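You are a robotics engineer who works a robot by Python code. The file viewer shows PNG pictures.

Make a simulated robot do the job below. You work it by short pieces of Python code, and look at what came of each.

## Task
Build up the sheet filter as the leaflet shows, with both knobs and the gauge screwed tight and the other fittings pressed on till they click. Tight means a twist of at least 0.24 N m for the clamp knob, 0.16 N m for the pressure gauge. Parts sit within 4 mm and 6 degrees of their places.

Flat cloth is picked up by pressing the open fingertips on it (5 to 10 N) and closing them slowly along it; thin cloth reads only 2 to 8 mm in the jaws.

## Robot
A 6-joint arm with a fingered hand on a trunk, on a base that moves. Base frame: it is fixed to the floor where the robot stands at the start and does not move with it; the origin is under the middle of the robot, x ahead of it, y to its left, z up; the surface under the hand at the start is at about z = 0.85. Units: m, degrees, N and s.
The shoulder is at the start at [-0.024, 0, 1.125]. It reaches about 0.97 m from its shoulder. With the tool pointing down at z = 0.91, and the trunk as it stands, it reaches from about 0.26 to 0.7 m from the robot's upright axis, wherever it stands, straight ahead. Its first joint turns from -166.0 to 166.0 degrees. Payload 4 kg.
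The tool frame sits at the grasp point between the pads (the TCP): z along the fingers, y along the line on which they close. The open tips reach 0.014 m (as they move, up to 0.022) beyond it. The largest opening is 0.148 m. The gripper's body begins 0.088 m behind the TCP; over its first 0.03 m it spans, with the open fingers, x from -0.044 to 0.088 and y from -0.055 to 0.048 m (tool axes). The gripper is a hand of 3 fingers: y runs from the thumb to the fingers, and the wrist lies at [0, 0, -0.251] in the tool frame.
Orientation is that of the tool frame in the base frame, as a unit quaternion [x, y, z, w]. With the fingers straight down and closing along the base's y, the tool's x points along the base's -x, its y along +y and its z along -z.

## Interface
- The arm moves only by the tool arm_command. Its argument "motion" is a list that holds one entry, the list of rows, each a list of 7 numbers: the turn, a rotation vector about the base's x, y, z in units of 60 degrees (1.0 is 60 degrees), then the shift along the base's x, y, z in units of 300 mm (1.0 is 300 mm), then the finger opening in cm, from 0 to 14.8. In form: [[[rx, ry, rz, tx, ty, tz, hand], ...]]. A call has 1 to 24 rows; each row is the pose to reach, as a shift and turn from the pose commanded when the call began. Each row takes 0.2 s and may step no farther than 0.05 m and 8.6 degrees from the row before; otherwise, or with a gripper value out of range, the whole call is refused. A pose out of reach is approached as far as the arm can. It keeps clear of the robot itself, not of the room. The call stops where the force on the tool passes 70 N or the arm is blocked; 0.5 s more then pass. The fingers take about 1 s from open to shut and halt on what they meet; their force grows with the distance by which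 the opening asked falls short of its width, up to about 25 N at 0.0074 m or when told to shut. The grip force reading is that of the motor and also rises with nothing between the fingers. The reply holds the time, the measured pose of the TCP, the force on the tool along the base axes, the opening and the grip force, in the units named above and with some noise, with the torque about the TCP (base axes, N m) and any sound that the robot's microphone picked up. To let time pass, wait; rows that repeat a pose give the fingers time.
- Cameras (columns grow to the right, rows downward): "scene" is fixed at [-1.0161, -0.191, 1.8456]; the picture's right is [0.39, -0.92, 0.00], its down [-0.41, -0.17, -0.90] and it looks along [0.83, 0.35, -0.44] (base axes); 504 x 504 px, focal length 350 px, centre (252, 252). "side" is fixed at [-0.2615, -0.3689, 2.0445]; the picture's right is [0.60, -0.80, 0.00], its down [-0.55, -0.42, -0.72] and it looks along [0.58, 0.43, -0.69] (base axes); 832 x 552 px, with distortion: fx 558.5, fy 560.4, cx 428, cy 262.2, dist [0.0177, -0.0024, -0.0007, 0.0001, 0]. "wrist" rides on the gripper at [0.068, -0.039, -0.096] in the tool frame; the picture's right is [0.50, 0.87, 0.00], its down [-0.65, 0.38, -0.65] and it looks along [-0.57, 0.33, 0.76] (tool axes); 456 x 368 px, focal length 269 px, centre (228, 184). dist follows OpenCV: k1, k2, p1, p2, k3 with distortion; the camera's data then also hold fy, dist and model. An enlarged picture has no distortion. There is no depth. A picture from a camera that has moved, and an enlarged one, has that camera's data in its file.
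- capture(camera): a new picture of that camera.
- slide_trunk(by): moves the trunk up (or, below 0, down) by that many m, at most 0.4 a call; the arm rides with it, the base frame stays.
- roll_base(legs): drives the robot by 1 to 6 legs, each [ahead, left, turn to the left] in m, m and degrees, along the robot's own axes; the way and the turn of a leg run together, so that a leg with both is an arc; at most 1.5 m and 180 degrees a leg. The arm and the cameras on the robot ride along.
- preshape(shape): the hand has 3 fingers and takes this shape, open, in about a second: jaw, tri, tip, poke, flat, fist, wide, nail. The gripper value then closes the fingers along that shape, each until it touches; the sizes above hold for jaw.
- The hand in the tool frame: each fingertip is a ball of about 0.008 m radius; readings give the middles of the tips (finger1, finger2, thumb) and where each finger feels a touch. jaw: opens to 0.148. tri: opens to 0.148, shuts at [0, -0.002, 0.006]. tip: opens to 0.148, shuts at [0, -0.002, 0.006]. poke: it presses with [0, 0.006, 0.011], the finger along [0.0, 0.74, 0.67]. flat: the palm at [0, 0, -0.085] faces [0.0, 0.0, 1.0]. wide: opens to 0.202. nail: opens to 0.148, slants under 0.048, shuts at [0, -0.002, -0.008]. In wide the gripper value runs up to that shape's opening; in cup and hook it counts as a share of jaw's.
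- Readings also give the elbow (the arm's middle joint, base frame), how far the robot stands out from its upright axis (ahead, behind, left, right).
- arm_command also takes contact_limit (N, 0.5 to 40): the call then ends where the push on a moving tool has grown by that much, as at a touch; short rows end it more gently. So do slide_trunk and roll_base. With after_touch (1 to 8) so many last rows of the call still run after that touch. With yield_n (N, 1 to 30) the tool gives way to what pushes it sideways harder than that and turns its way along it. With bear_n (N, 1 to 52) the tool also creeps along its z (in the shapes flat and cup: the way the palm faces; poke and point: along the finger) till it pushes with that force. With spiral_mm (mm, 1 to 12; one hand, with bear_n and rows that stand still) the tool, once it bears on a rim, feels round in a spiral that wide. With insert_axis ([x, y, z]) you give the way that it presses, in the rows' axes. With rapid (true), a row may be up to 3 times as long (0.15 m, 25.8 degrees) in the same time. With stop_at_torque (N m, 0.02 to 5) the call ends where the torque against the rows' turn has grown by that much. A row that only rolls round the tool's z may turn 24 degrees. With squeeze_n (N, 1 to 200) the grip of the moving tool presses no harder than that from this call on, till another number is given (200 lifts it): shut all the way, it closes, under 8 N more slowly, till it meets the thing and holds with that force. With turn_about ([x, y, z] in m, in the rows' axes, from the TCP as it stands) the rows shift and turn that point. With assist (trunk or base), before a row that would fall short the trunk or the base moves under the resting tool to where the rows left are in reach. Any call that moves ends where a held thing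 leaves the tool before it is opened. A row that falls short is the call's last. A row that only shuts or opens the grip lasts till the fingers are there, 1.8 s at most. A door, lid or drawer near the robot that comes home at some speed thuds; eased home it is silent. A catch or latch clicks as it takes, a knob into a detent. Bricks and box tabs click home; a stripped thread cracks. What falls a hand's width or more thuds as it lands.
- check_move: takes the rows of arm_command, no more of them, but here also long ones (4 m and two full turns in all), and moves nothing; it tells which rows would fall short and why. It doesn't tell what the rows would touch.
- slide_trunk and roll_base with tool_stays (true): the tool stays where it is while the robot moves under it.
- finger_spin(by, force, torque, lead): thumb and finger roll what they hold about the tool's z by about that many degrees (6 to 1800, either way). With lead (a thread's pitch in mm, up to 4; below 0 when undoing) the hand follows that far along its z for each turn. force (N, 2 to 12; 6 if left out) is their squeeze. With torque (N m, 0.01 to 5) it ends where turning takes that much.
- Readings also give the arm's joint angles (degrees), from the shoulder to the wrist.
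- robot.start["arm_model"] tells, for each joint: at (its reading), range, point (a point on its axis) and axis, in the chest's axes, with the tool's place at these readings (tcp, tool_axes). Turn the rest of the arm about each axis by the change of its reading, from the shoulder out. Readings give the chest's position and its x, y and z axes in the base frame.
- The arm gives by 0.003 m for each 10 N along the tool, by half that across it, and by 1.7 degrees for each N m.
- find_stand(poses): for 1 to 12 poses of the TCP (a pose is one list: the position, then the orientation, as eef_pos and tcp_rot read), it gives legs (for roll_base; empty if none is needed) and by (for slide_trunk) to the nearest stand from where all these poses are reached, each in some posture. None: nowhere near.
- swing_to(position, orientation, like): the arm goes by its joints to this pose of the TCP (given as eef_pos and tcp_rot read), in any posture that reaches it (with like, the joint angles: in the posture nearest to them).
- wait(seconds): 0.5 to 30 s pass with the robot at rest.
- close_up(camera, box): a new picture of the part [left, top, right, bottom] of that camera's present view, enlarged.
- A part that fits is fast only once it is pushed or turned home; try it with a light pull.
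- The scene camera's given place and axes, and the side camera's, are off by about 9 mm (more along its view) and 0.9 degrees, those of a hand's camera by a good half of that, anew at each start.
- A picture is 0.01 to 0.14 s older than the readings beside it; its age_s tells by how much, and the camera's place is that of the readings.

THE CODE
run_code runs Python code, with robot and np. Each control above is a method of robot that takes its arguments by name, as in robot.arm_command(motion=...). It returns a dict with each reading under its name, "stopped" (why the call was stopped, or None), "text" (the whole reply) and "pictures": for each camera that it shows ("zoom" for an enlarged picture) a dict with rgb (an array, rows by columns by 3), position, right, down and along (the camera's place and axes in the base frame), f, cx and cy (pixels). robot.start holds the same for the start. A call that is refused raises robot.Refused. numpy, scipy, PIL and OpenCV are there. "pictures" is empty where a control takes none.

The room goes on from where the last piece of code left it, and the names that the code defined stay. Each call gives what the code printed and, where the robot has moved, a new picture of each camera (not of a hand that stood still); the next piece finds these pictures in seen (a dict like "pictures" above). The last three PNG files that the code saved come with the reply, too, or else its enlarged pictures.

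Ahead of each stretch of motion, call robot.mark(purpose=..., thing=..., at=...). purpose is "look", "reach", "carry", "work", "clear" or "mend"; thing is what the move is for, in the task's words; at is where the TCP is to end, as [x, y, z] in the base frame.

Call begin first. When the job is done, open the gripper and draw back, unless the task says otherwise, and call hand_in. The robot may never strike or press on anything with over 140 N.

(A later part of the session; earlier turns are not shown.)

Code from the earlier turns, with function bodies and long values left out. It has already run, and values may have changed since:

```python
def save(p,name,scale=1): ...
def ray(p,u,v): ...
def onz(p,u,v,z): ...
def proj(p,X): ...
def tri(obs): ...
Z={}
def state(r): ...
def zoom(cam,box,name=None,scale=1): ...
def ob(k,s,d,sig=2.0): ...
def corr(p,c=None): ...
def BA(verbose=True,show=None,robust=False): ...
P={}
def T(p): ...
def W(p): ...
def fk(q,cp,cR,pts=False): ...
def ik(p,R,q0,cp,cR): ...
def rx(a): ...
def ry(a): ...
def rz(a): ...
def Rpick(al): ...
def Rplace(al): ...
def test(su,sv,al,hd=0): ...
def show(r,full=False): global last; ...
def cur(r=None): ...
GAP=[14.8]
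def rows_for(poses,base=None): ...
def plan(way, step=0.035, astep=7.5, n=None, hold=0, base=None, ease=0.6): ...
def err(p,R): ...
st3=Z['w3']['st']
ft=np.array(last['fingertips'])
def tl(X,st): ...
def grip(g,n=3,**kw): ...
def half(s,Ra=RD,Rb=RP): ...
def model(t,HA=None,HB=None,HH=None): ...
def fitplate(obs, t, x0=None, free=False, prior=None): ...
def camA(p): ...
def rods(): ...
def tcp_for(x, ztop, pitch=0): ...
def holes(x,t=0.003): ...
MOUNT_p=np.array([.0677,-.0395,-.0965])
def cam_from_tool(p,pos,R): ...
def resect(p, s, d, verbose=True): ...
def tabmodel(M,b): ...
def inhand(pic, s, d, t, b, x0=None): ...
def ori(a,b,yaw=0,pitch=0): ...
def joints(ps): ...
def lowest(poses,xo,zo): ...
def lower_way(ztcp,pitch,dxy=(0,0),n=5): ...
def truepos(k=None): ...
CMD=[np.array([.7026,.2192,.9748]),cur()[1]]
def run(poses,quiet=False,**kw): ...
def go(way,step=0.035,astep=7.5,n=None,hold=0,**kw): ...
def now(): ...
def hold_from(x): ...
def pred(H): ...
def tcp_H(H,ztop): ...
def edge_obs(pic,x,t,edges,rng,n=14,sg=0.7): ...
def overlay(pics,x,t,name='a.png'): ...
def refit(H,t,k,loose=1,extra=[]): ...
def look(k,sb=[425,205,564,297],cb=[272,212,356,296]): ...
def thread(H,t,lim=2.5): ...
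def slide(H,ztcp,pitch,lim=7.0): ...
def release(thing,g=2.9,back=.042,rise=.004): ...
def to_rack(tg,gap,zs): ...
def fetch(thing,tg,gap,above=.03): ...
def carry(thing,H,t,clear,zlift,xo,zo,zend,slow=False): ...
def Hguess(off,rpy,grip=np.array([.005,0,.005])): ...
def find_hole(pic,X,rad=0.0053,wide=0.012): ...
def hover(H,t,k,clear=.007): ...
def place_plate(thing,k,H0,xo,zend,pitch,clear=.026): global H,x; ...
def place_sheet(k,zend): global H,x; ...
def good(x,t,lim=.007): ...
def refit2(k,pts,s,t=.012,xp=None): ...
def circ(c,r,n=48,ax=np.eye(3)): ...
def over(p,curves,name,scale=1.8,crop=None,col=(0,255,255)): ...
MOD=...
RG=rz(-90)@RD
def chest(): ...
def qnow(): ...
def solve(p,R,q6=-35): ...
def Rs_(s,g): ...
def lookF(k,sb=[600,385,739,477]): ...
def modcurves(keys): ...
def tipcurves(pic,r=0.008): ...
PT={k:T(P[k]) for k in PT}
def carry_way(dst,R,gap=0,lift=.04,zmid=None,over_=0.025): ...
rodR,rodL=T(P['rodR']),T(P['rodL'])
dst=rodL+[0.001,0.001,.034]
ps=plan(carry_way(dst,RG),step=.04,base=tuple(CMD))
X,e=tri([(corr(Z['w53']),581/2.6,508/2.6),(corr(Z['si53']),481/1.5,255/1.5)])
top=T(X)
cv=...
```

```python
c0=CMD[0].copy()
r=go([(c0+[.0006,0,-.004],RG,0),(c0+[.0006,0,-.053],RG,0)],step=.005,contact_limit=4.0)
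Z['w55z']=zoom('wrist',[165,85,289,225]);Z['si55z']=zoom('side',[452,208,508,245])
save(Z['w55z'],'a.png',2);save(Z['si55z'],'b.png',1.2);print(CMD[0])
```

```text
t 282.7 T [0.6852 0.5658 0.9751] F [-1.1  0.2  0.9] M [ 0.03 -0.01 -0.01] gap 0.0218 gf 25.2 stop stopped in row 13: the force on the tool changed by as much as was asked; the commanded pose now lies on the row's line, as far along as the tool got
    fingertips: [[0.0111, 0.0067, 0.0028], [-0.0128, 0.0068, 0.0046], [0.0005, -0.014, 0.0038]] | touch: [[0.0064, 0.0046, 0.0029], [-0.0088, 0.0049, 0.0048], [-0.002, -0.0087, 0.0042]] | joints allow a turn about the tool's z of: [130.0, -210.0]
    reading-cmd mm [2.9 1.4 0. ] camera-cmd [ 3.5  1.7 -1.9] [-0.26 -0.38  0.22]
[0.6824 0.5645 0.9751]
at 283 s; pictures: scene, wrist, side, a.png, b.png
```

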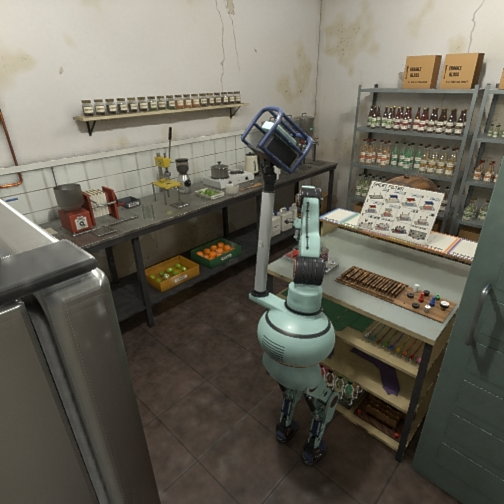

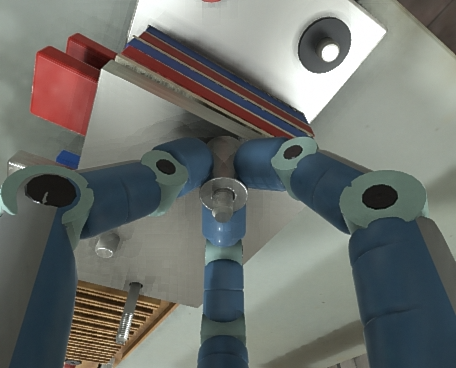

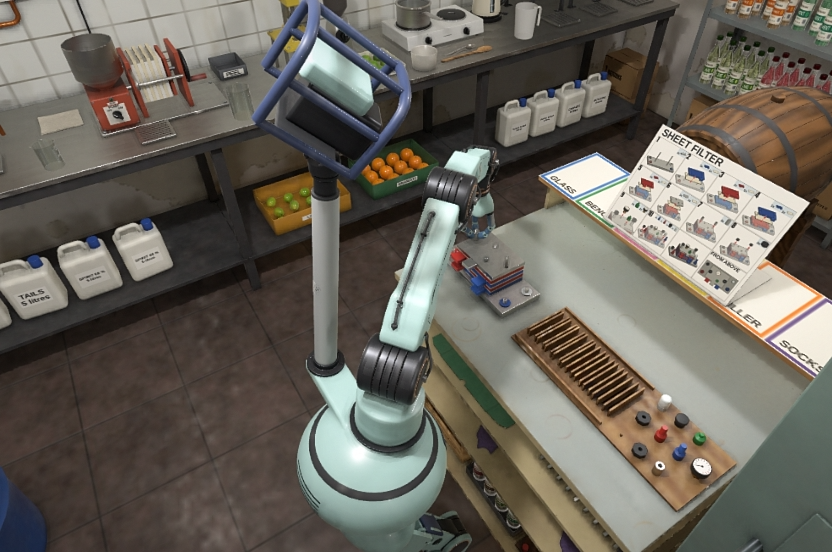

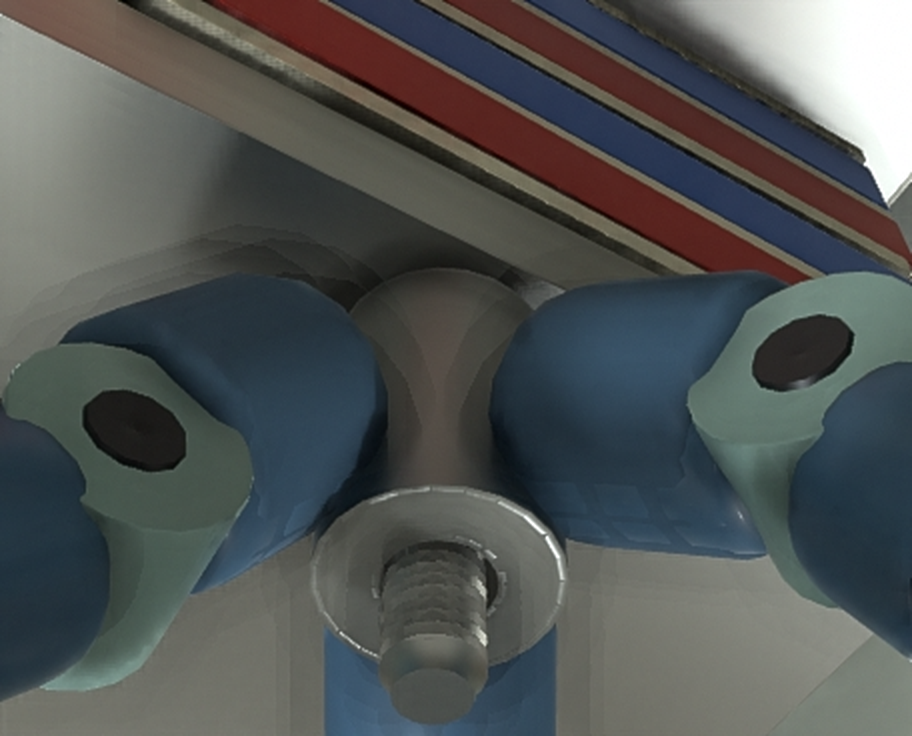

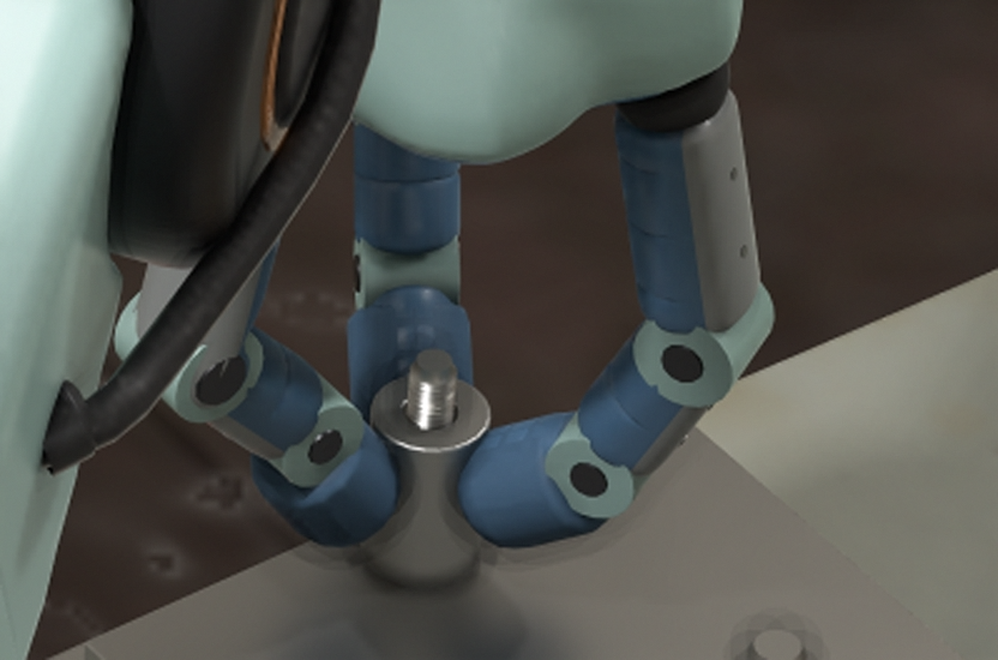

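```python
OFF=np.array([.0025,.001,-.001])
def leave(thing,gap,up=.05):
    p,R=CMD
    robot.mark(purpose='clear',thing=thing,at=W(p+[0,0,up]).tolist())
    return run([(p,R,max(gap-1,2.6)),(p,R,gap),(p+[0,0,.002],R,gap),(p+[0,0,.012],R,gap),(p+[0,0,.03],R,gap),(p+[0,0,up],R,gap)],quiet=True)
def reach_way(tg,R,gap,above=.035,zm=1.04):
    p,R0=CMD;tg=np.array(tg)
    return [([p[0]-.006,p[1]-.04,max(zm,p[2]+.008)],half(.05,R0,R),gap),([.5*(p[0]+tg[0])-.01,.5*(p[1]+tg[1]),zm-.005],half(.55,R0,R),gap),([tg[0]-.003,tg[1]+.03,tg[2]+above+.035],half(.98,R0,R),gap),(tg+[0,0,above],R,gap)]
r=leave('first sleeve',3.6)
tg=PT['slv2']+[0,0,-.0045]-OFF
robot.mark(purpose='reach',thing='second sleeve',at=W(tg).tolist())
ps=plan(reach_way(tg,RG,3.6,.03),step=.044,base=tuple(CMD));print(len(ps));joints(ps)
r=run(ps,quiet=True)
lookF('56');Z['si56f']=zoom('side',[425,205,564,297])
over(Z['w56'],modcurves(['slv2','gauge','blue','knob2'])+tipcurves(Z['w56']),'a.png',2.6);save(Z['si56f'],'b.png',1.3)
```

```text
t 285.0 T [0.6835 0.5661 1.0232] F [-0.8 -0.4  0.3] M [ 0.02 -0.02 -0.02] gap 0.0355 gf 0.0 stop None
    reading-cmd mm [ 1.2  1.6 -1.9] camera-cmd [ 1.5  2.  -3. ] [-0.26 -0.38  0.22]
21
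max joint step [6. 5. 8. 1. 3. 6.] min|J5| 49.0 end [ 41.  39.  86.   7.  49. -45.] 0.0
t 289.7 T [ 0.6307 -0.2029  0.913 ] F [ 0.1 -0.2  0.7] M [ 0.   -0.04  0.01] gap 0.0355 gf 0.0 stop None
    reading-cmd mm [ 1.4  0.5 -1.6] camera-cmd [ 0.5  0.4 -2. ] [-0.1  -0.35  0.22]
at 290 s; pictures: scene, wrist, side, a.png, b.png
```

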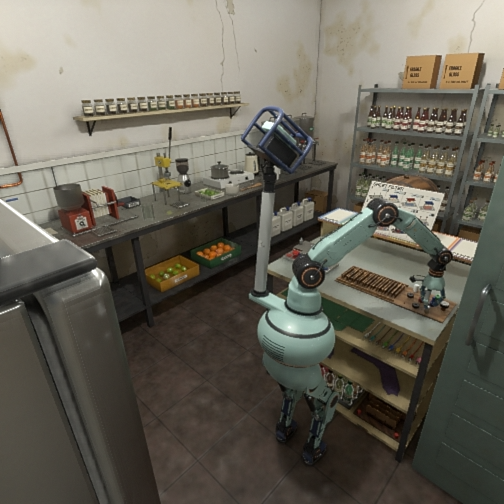

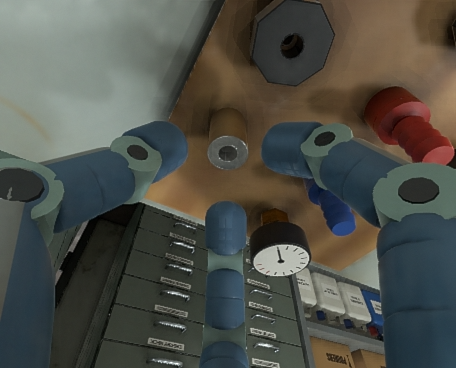

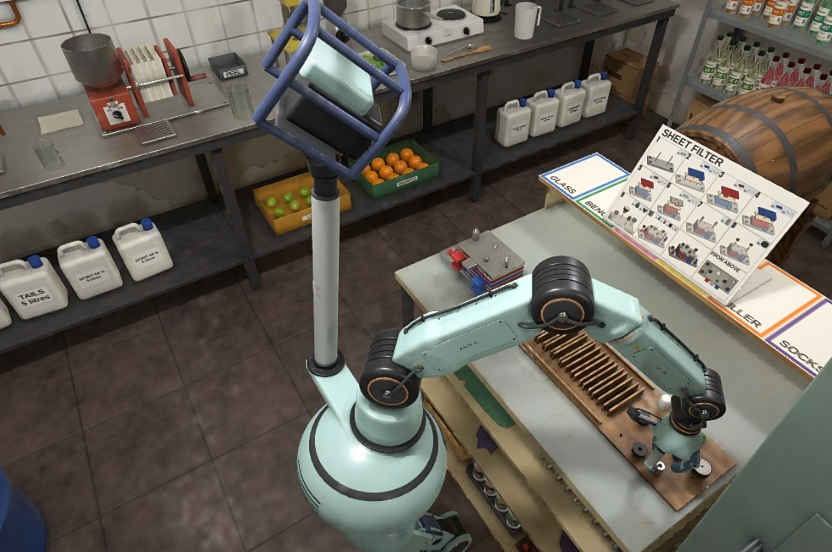

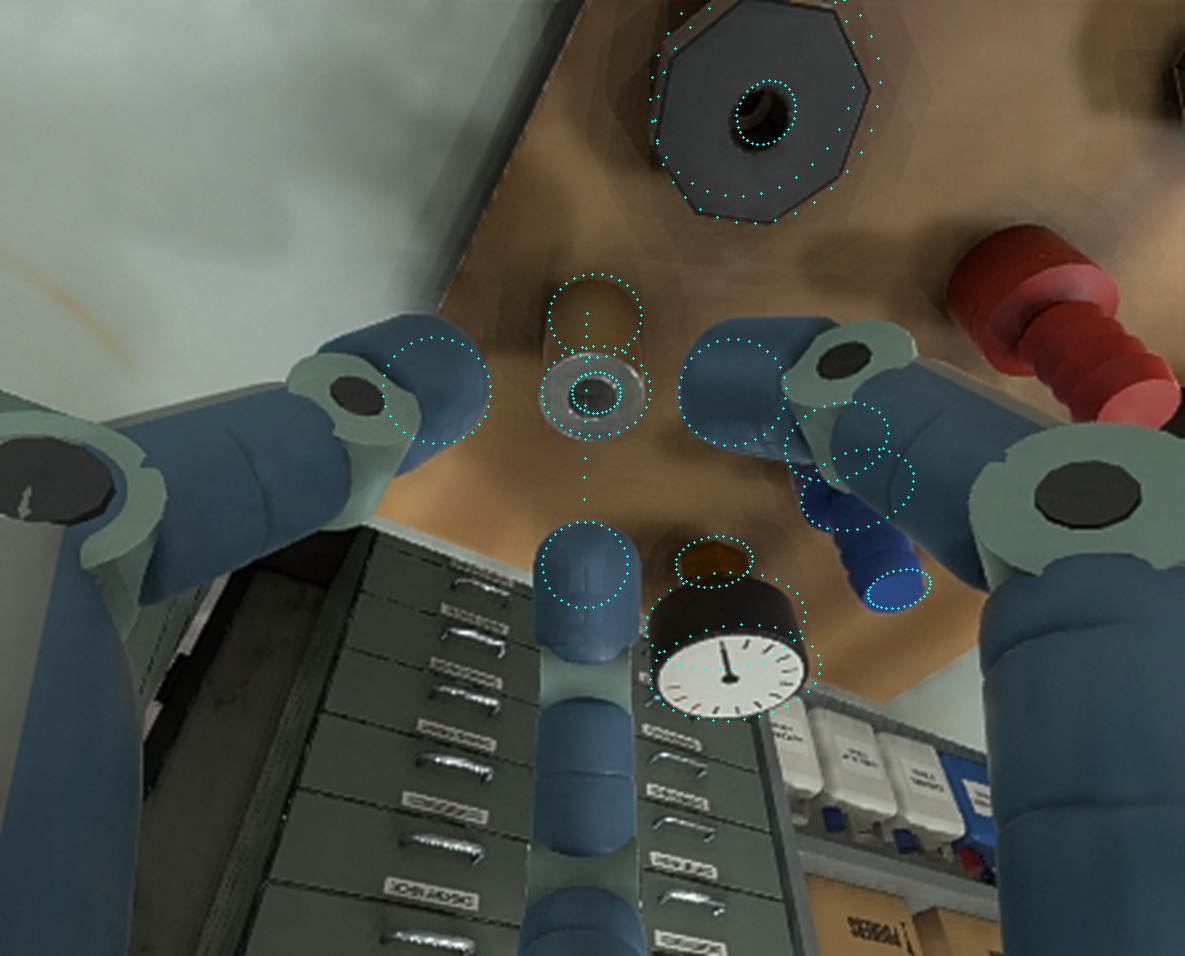

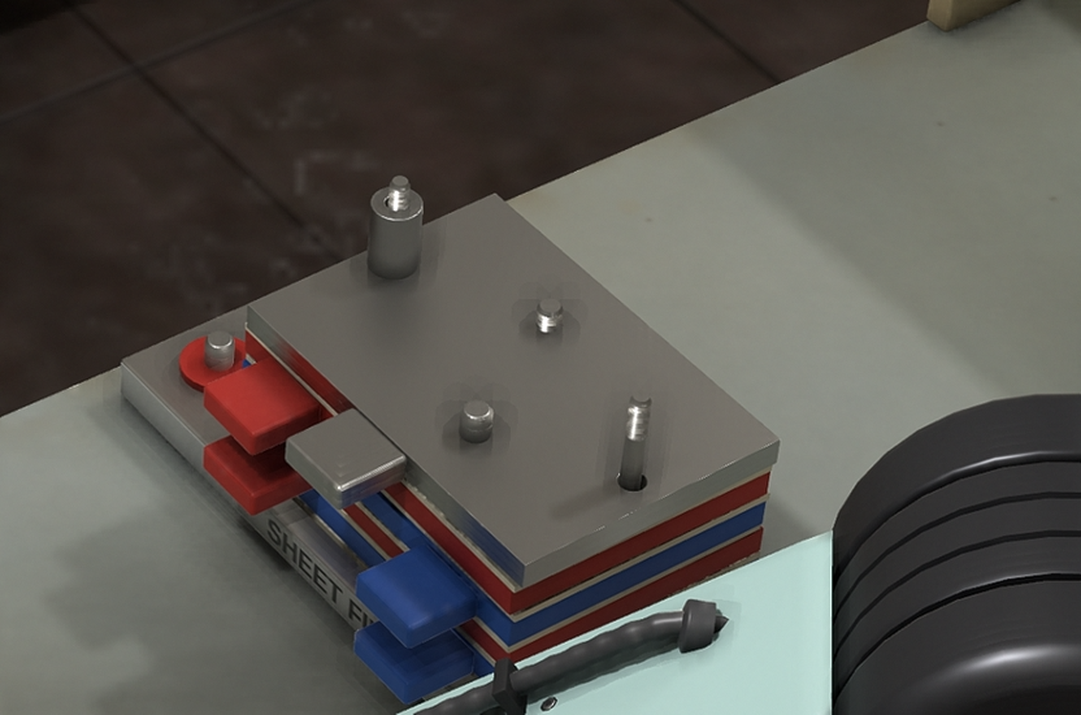

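```python
tg=tg+[.0012,.0007,0]
r=go([(tg,RG,3.6)],step=.007,contact_limit=3.0,quiet=True)
assert not r['stopped']
r=run([(tg,RG,g) for g in (3.0,2.4,1.6,0,0,0)])
assert 0.017<r['finger_gap']<0.026
DL=np.array([-.0041,.0007,0])
dst=rodR+DL+[0,0,.035]
robot.mark(purpose='carry',thing='second sleeve',at=W([rodR[0],rodR[1],.975]).tolist())
ps=plan(carry_way(dst,RG,over_=.02),step=.04,base=tuple(CMD));print(len(ps));joints(ps)
r=run(ps,quiet=True)
def zbox(cam,p,w=56):
    pic=seen[cam] if False else robot.start['pictures'][cam]
    q=dict(pic);q['cam']=cam;u,v=proj(corr(q),W(p))[0];h=w*552/832 if cam=='side' else w
    return [int(round(u-w/2)),int(round(v-h/2)),int(round(u+w/2)),int(round(v+h/2))]
Z['w57z']=zoom('wrist',[165,85,289,225]);Z['si57z']=zoom('side',zbox('side',rodR+[0,0,.005]));Z['sc57z']=zoom('scene',zbox('scene',rodR+[0,0,.005],30))
cv=[circ(rodR,.004),circ(rodR-[0,0,.042],.004),circ(rodR+[0,0,.036],.01),circ(rodR+[0,0,.036],.0045),circ(rodR+[0,0,.006],.01)]
over(Z['w57z'],cv,'a.png',2.6);over(Z['si57z'],cv,'b.png',1.5);over(Z['sc57z'],cv,'c.png',1.5)
```

```text
t 291.4 T [ 0.6332 -0.2013  0.8859] F [0.5 0.2 0.7] M [ 0.02 -0.    0.02] gap 0.0355 gf 0.1 stop None
    reading-cmd mm [2.7 1.3 1.3] camera-cmd [ 0.9  1.1 -0.1] [-0.26 -0.38  0.22]
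t 293.1 T [ 0.6332 -0.2015  0.8857] F [-0.4 -0.1 -0.6] M [0.01 0.01 0.  ] gap 0.0253 gf 20.7 stop None
    mean force: [-0.09, -0.1, 0.08] | fingertips: [[0.0123, 0.0064, 0.0026], [-0.0125, 0.0074, 0.003], [-0.0007, -0.0158, 0.0023]] | touch: [[0.0068, 0.005, 0.003], [-0.0078, 0.0051, 0.0034], [-0.0014, -0.0107, 0.0025]] | joints allow a turn about the tool's z of: [210.0, -120.0]
    reading-cmd mm [2.7 1.1 1.1] camera-cmd [ 0.9  1.1 -0.2] [-0.26 -0.38  0.22]
20
max joint step [5. 4. 4. 1. 3. 5.] min|J5| 48.0 end [-28.  27.  87.  -4.  60.  30.] 0.0
t 297.6 T [0.6862 0.4235 1.0248] F [-0.2  0.2 -1.3] M [-0.    0.01 -0.01] gap 0.0246 gf 25.2 stop None
    reading-cmd mm [1.4 2.8 0.3] camera-cmd [ 0.4  2.4 -0.1] [-0.26 -0.38  0.22]
at 298 s; pictures: scene, wrist, side, a.png, b.png, c.png
```

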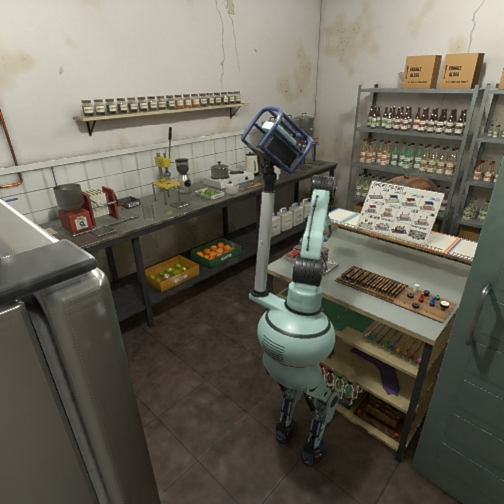

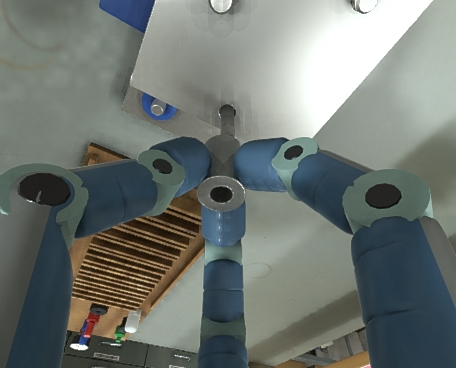

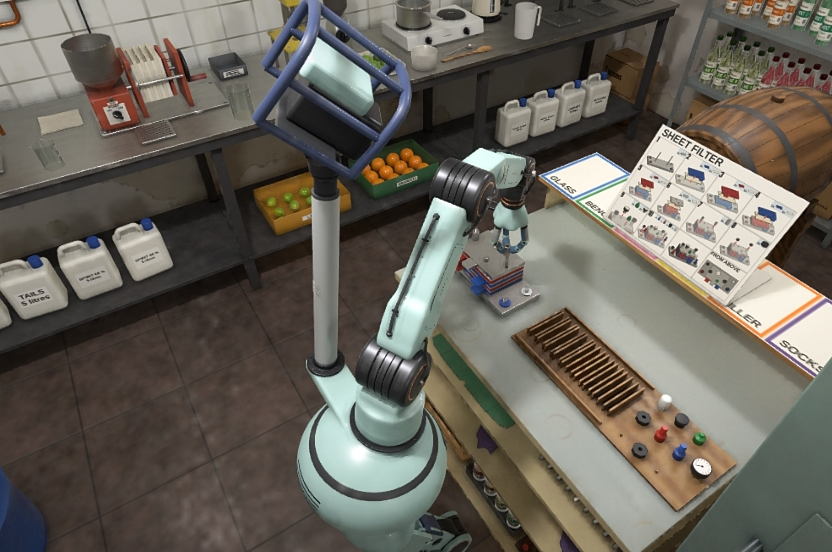

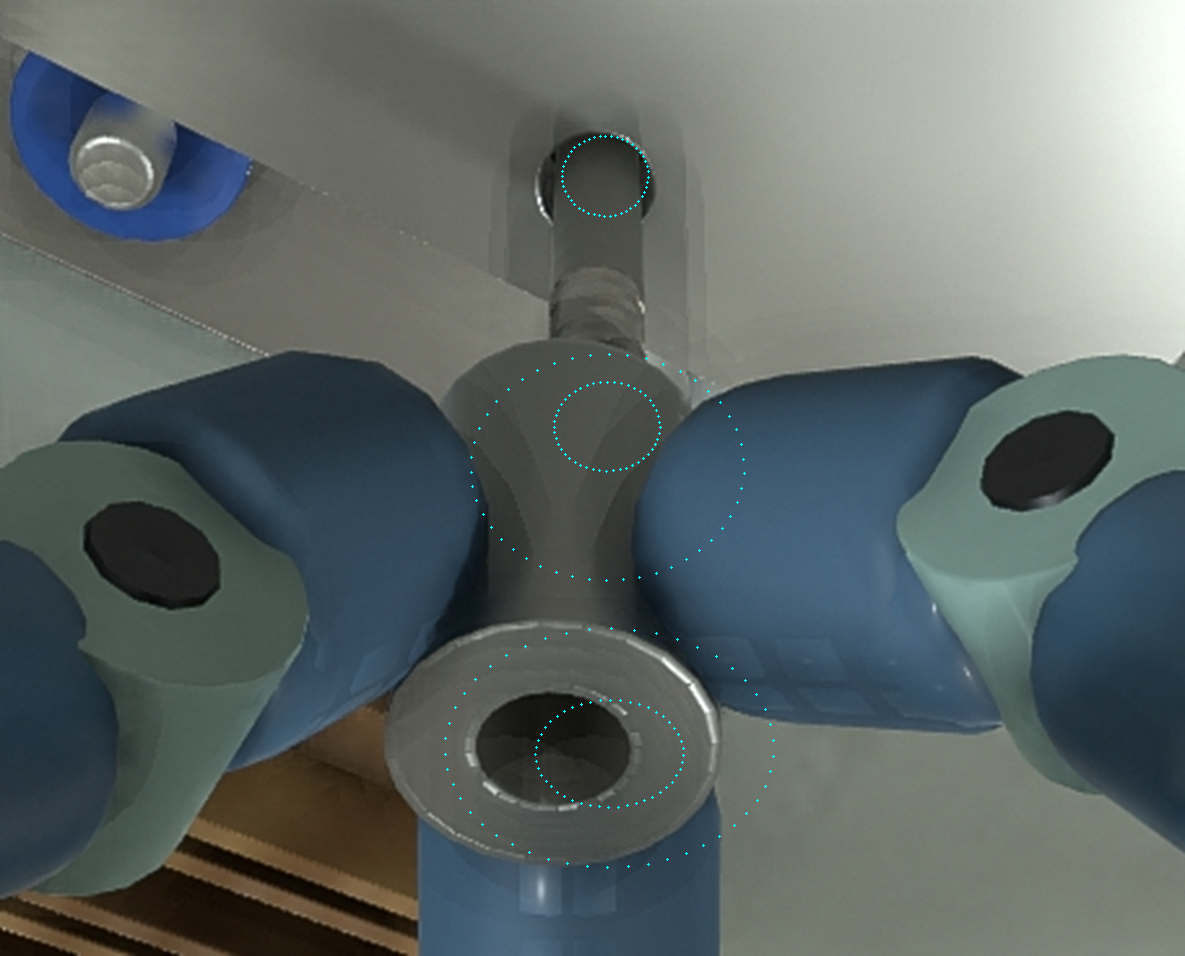

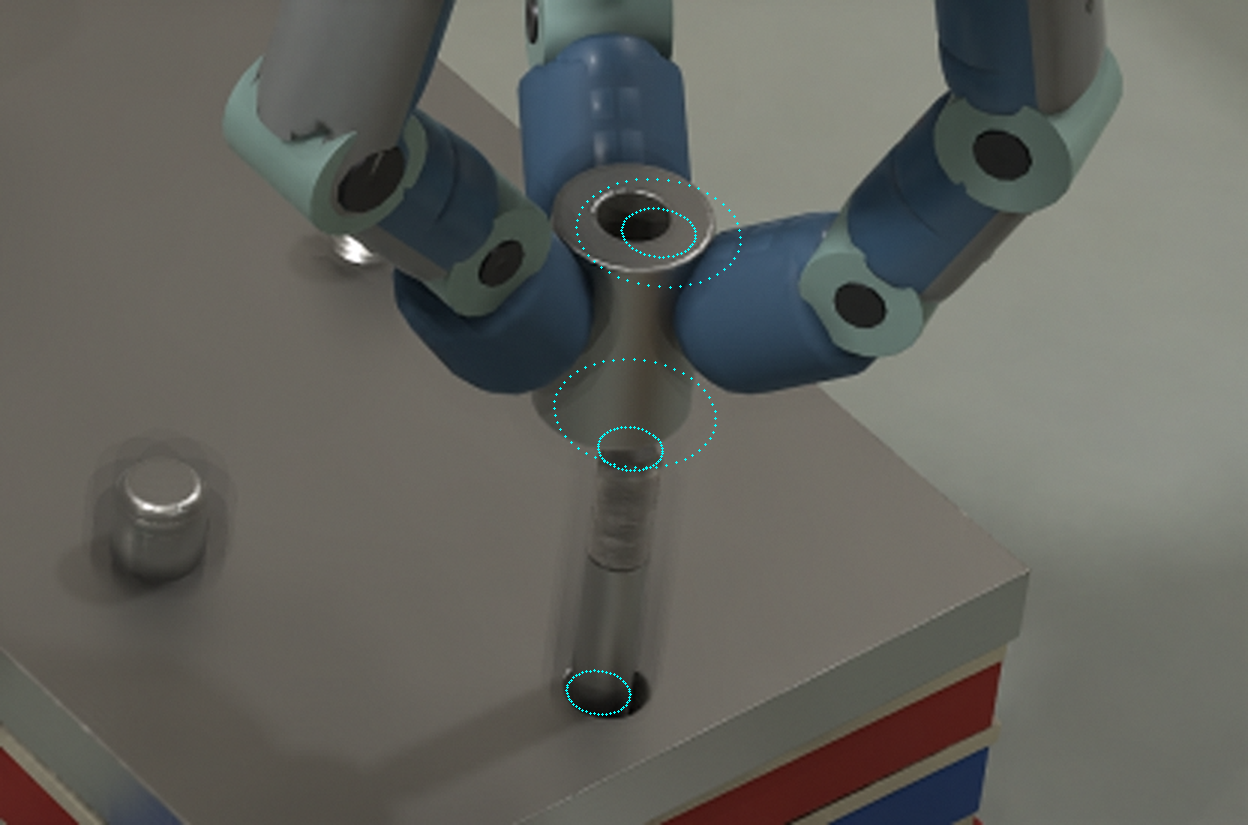

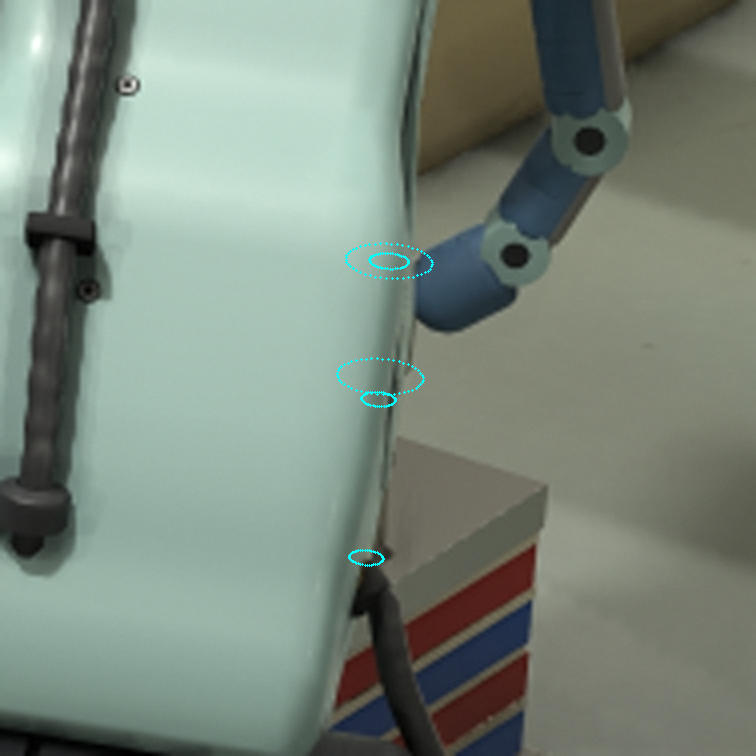

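```python
c0=CMD[0].copy();d=np.array([.0026,-.0002,0])
r=go([(c0+d+[0,0,-.002],RG,0),(c0+d+[0,0,-.012],RG,0),(c0+d+[0,0,-.054],RG,0)],step=.004,contact_limit=4.0)
Z['w58z']=zoom('wrist',[165,85,289,225]);Z['si58z']=zoom('side',zbox('side',rodR+[0,0,.005]))
save(Z['w58z'],'a.png',2);save(Z['si58z'],'b.png',1.2);print(CMD[0])
```

```text
t 301.2 T [0.6896 0.4222 0.9747] F [ 1.5 -0.6  0.5] M [-0.03 -0.07  0.01] gap 0.0231 gf 25.5 stop stopped in row 16: the force on the tool changed by as much as was asked; the commanded pose now lies on the row's line, as far along as the tool got
    fingertips: [[0.009, 0.006, 0.0018], [-0.0093, 0.0059, 0.0022], [0.0, -0.0124, 0.0016]] | touch: [[0.0067, 0.005, 0.0087], [-0.0092, 0.0037, 0.007], [0.0009, -0.0094, 0.0019]] | joints allow a turn about the tool's z of: [140.0, -200.0]
    reading-cmd mm [2.3 1.6 0. ] camera-cmd [ 1.9  0.5 -1. ] [-0.17 -0.44  0.22]
[0.6874 0.4205 0.9747]
at 301 s; pictures: scene, wrist, side, a.png, b.png
```

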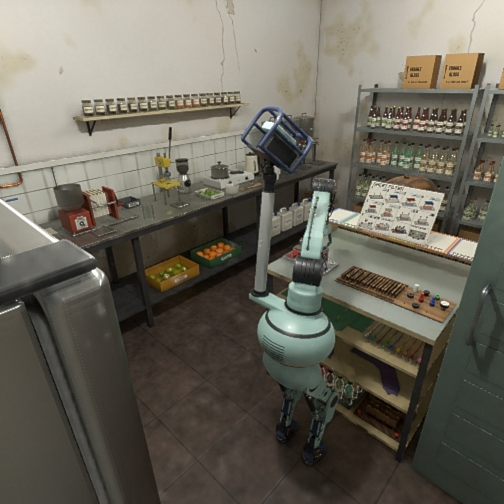

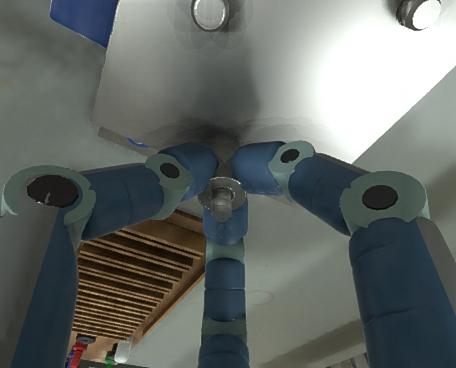

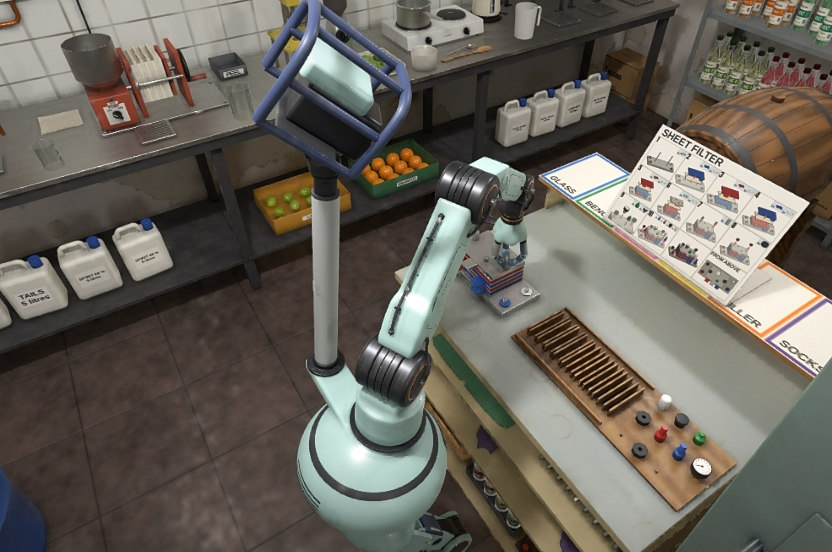

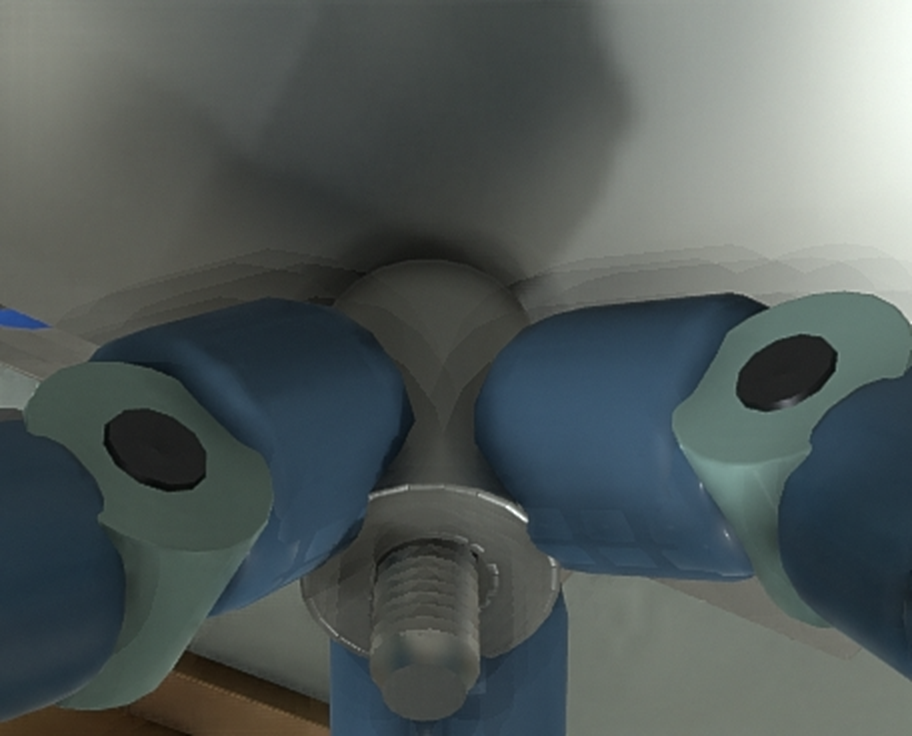

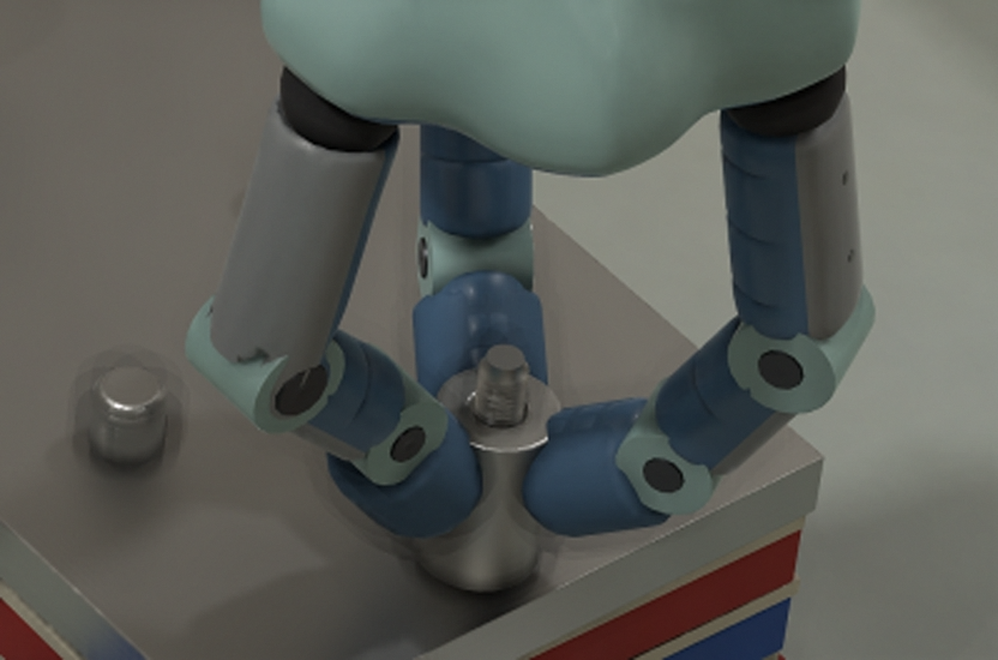

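```python
for n in ['t_d','t_m','f1_d','f1_m','tip1','tip2','tipT']: print(n,(tl(P[n],st3)*1000).round(1))
print(ft)
# thumb/finger joints at gap 3.56 from the wrist view (pins' outer faces lie ~9 mm beside each finger's plane)
def toolray(pic,u,v):
    st=pic['st'];pos=pic['position']-st['R']@MOUNT_p;o,d=ray(corr(pic),u,v);return st['R'].T@(o-pos),st['R'].T@d
def onthumb(pic,u,v,x=0.010):
    o,d=toolray(pic,u,v);return o+d*(x-o[0])/d[0]
print('gap3.56',onthumb(Z['w51'],357/2.6,396/2.6)*1000,onthumb(Z['w51'],55/2.6,480/2.6)*1000)
print('sleeve',onthumb(Z['w52'],427/2.6,429/2.6)*1000,onthumb(Z['w52'],127/2.6,494/2.6)*1000)
# rack's end wall
q=corr(Z['w50']);q2=corr(Z['fa'])
print(T(tri([(q,752/2.6,168/2.6),(q2,293/1.5,229/1.5)])[0]),T(tri([(q,728/2.6,125/2.6),(q2,286/1.5,255/1.5)])[0]))
print([T(onz(q2,u/1.5,v/1.5,.886)) for u,v in [(293,229),(286,222),(490,103),(484,97)]])
```

```text
t_d [  7.6 -31.3 -11.8]
t_m [  8.8 -51.4 -39.5]
f1_d [33.1  8.9 -8.2]
f1_m [ 45.7  15.4 -38.7]
tip1 [16.4  7.7  7.5]
tip2 [-16.4   8.2   5.9]
tipT [  0.7 -21.2   7.8]
[[ 0.0163  0.0093  0.0059]
 [-0.0159  0.0088  0.0061]
 [ 0.0002 -0.0183  0.0066]]
gap3.56 [ 10.     -35.7989 -15.6175] [ 10.     -53.7393 -40.9971]
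sleeve [ 10.     -27.1559 -16.1776] [ 10.     -48.9694 -40.0016]
[ 0.6405 -0.0482  0.8841] [ 0.6405 -0.0484  0.8636]
[array([ 0.6378, -0.0482,  0.886 ]), array([ 0.6377, -0.0442,  0.886 ]), array([ 0.7571, -0.0487,  0.886 ]), array([ 0.7573, -0.0451,  0.886 ])]
at 301 s; pictures: none, as the robot has not moved
```

```python
r=leave('second sleeve',3.6)
RK=rz(-4)@RG
tg=PT['knob1']+[0,0,.0003]-np.array([.0018,.001,0])
robot.mark(purpose='reach',thing='first clamp knob',at=W(tg).tolist())
r=robot.preshape(shape='tip');show(r,True);GAP[0]=14.8
way=reach_way(tg,RK,4.4,.028)
way[0]=(way[0][0],way[0][1],13.0);way[1]=(way[1][0],way[1][1],6.0)
ps=plan(way,step=.044,base=tuple(CMD));print(len(ps));joints(ps)
r=run(ps)
lookF('59');Z['si59f']=zoom('side',[425,205,564,297])
MOD['knob']=[(.016,.019),(.016,.007),(.0045,.019)]
over(Z['w59'],modcurves(['knob1','red','white','black','knob2'])+tipcurves(Z['w59']),'a.png',2.6);save(Z['si59'],'b.png',1.3);save(Z['si59f'],'c.png',1.3)
```

```text
t 303.4 T [0.6894 0.4217 1.0235] F [ 0.4  0.  -0.4] M [-0.    0.01  0.02] gap 0.0369 gf 0.2 stop None
    reading-cmd mm [ 2.   1.1 -1.2] camera-cmd [ 1.8  0.8 -2.1] [-0.26 -0.38  0.22]
t 304.2 T [0.6895 0.4215 1.0234] F [-0.5 -0.4 -0.5] M [ 0.04 -0.01  0.03] gap 0.1393 gf 0.0 stop None
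t: 304.2
eef_pos: [0.7947, 0.1464, 1.0234]
tcp_rot: [0.823, 0.568, 0.0, 0.004]
wrist_force: [-0.6, -0.2, -0.5]
torque: [0.03, -0.02, 0.03]
finger_gap: 0.1393
gripper_force: 0.0
shape: tip
fingertips: [[0.07, 0.0403, 0.0064], [-0.0704, 0.0402, 0.0058], [0.0, -0.081, 0.0061]]
joint angles: [-27.6, 27.3, 0.0, 86.0, -4.5, 59.7, 29.9]
elbow: [0.481, 0.1027, 1.4129]
trunk travel left (down, up): [-0.275, 0.042]
robot x, y, heading: [0.2622, 0.0802, -20.5]
stands out: [0.533, 0.278, 0.36, 0.26]
chest position: [0.2086, 0.0999, 1.1293]
chest axes: [[0.9285, -0.3469, -0.1322], [0.35, 0.9367, 0.0], [0.1239, -0.0463, 0.9912]]
stops so far: 1
15
max joint step [5. 4. 4. 1. 1. 5.] min|J5| 48.0 end [ 29.  39.  86.   5.  48. -27.] 0.0
t 307.8 T [ 0.702  -0.0972  0.9048] F [-0.  -1.1  0. ] M [ 0.    0.   -0.02] gap 0.0455 gf 0.1 stop None
    fingertips: [[0.0261, 0.0153, 0.0059], [-0.0265, 0.0151, 0.0062], [-0.0003, -0.0303, 0.0055]] | joints allow a turn about the tool's z of: [200.0, -140.0]
    reading-cmd mm [ 3.   2.2 -0.7] camera-cmd [ 3.5  2.1 -1.3] [0.16 0.02 0.41]
at 308 s; pictures: scene, wrist, side, a.png, b.png, c.png
```

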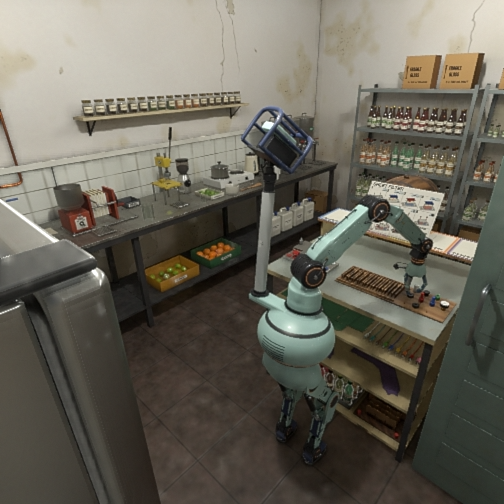

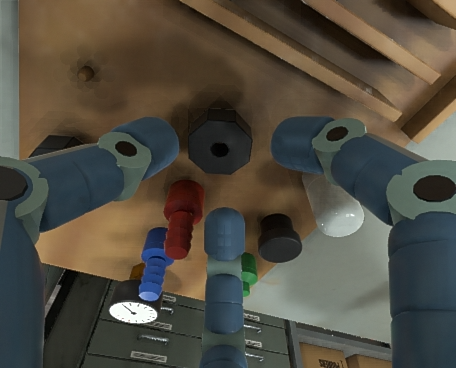

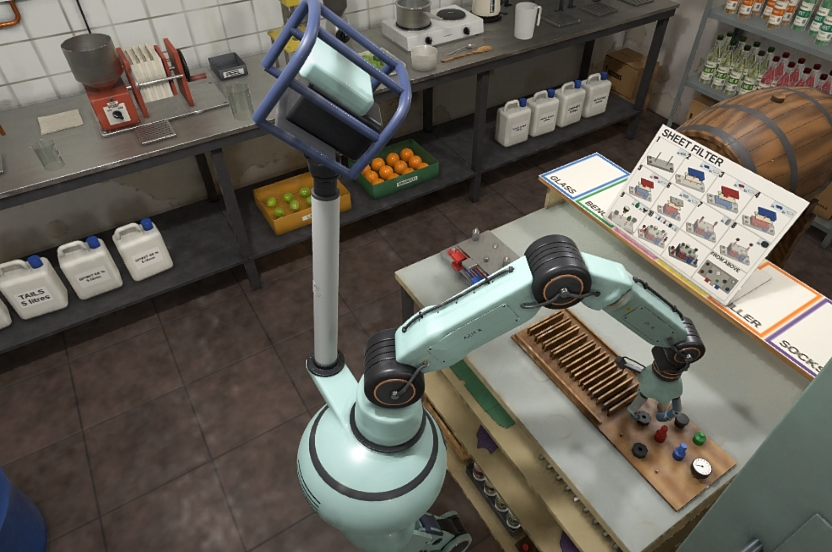

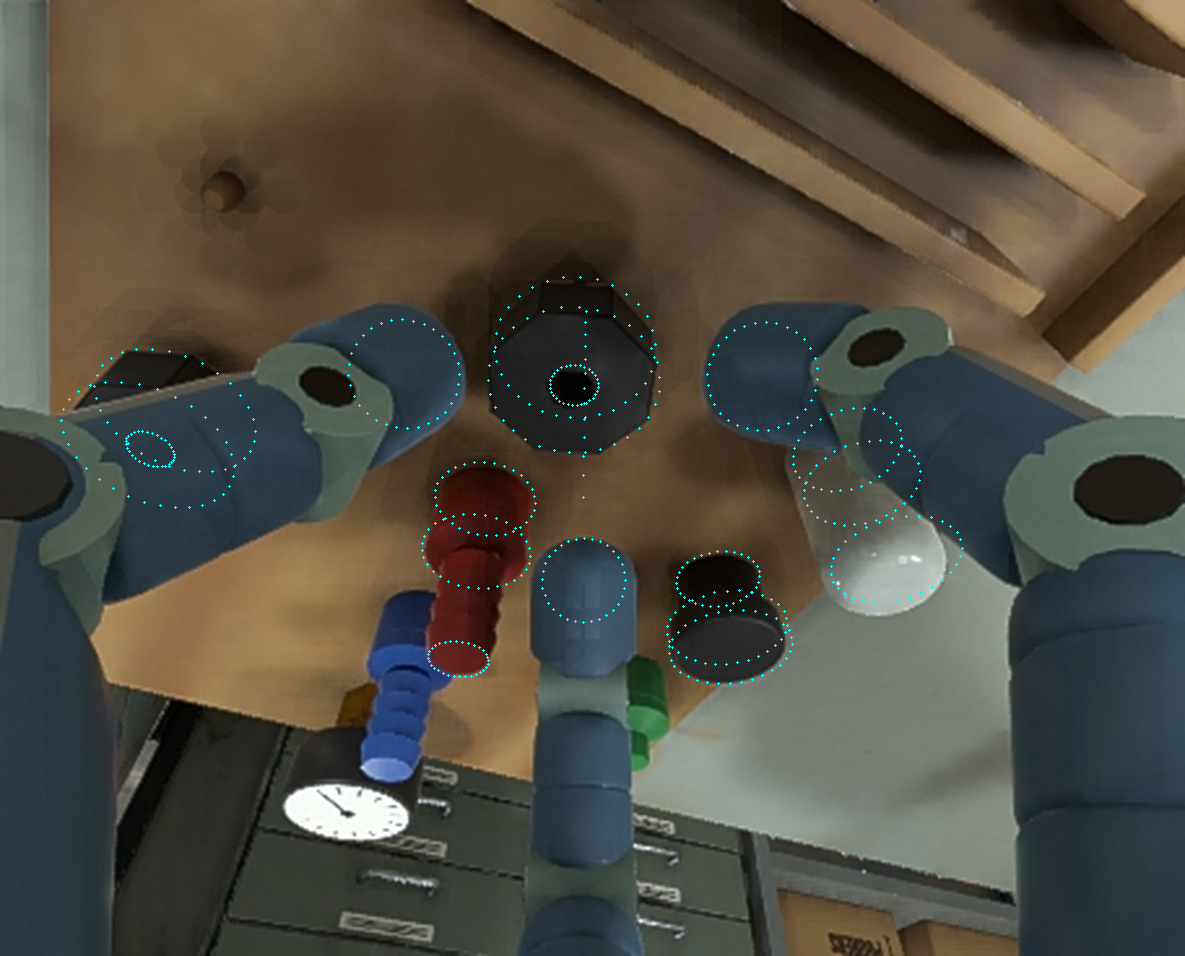

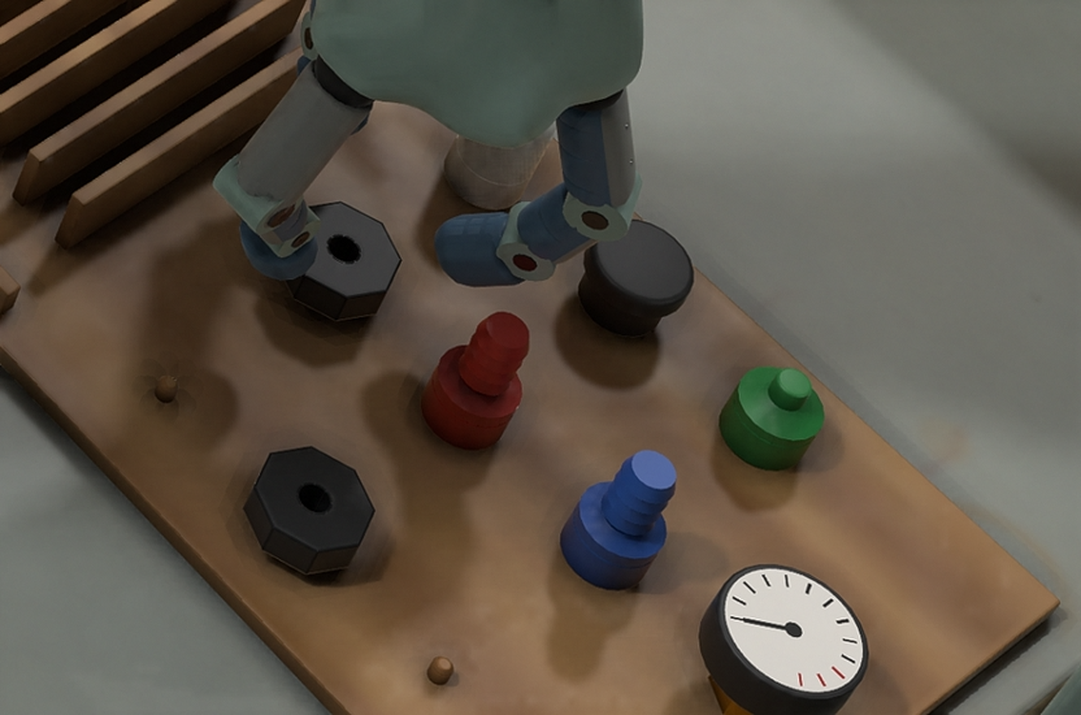

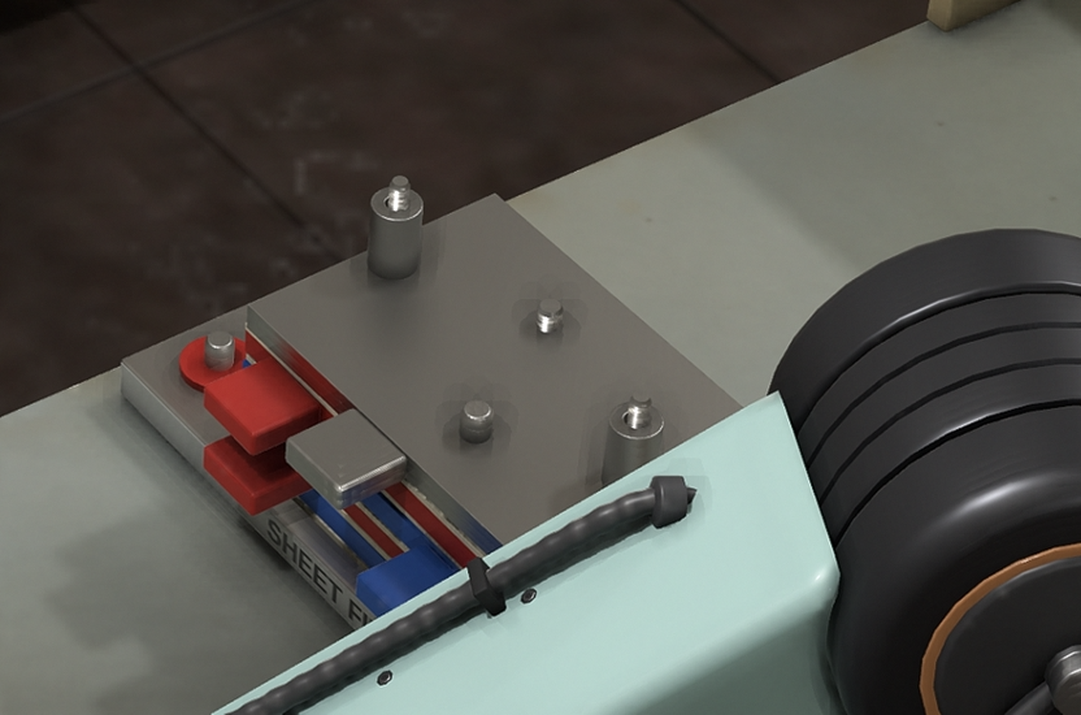

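```python
tg=PT['knob1']+[0,0,-.0012]-np.array([.0028,.0016,-.0005])
r=go([(tg,RK,4.4)],step=.007,contact_limit=3.0,quiet=True)
assert not r['stopped']
r=run([(tg,RK,g) for g in (3.9,3.3,2.6,0,0,0)],squeeze_n=12)
lookF('60')
over(Z['w60'],modcurves(['knob1','red','black'])+tipcurves(Z['w60']),'a.png',2.6);save(Z['si60'],'b.png',1.3)
```

```text
t 309.4 T [ 0.7006 -0.1002  0.876 ] F [-0.6 -0.6  0.1] M [-0.04 -0.   -0.03] gap 0.0455 gf 0.2 stop None
    reading-cmd mm [ 2.6 -0.2 -0.5] camera-cmd [1.7 1.5 0.8] [ 0.09 -0.07  0.41]
t 311.2 T [ 0.7005 -0.1     0.8761] F [-1.3  0.7  0.4] M [0.01 0.   0.  ] gap 0.0337 gf 12.1 stop None
    mean force: [0.14, -0.17, 0.07] | fingertips: [[0.0188, 0.0104, 0.0045], [-0.0181, 0.0109, 0.0041], [-0.0003, -0.0218, 0.0053]] | touch: [[0.0142, 0.0082, 0.0028], [-0.0123, 0.0083, 0.0047], [-0.0004, -0.0171, 0.0046]] | joints allow a turn about the tool's z of: [200.0, -140.0]
    reading-cmd mm [ 2.4 -0.1 -0.4] camera-cmd [1.7 1.6 0.9] [ 0.09 -0.07  0.41]
at 311 s; pictures: scene, wrist, side, a.png, b.png
```

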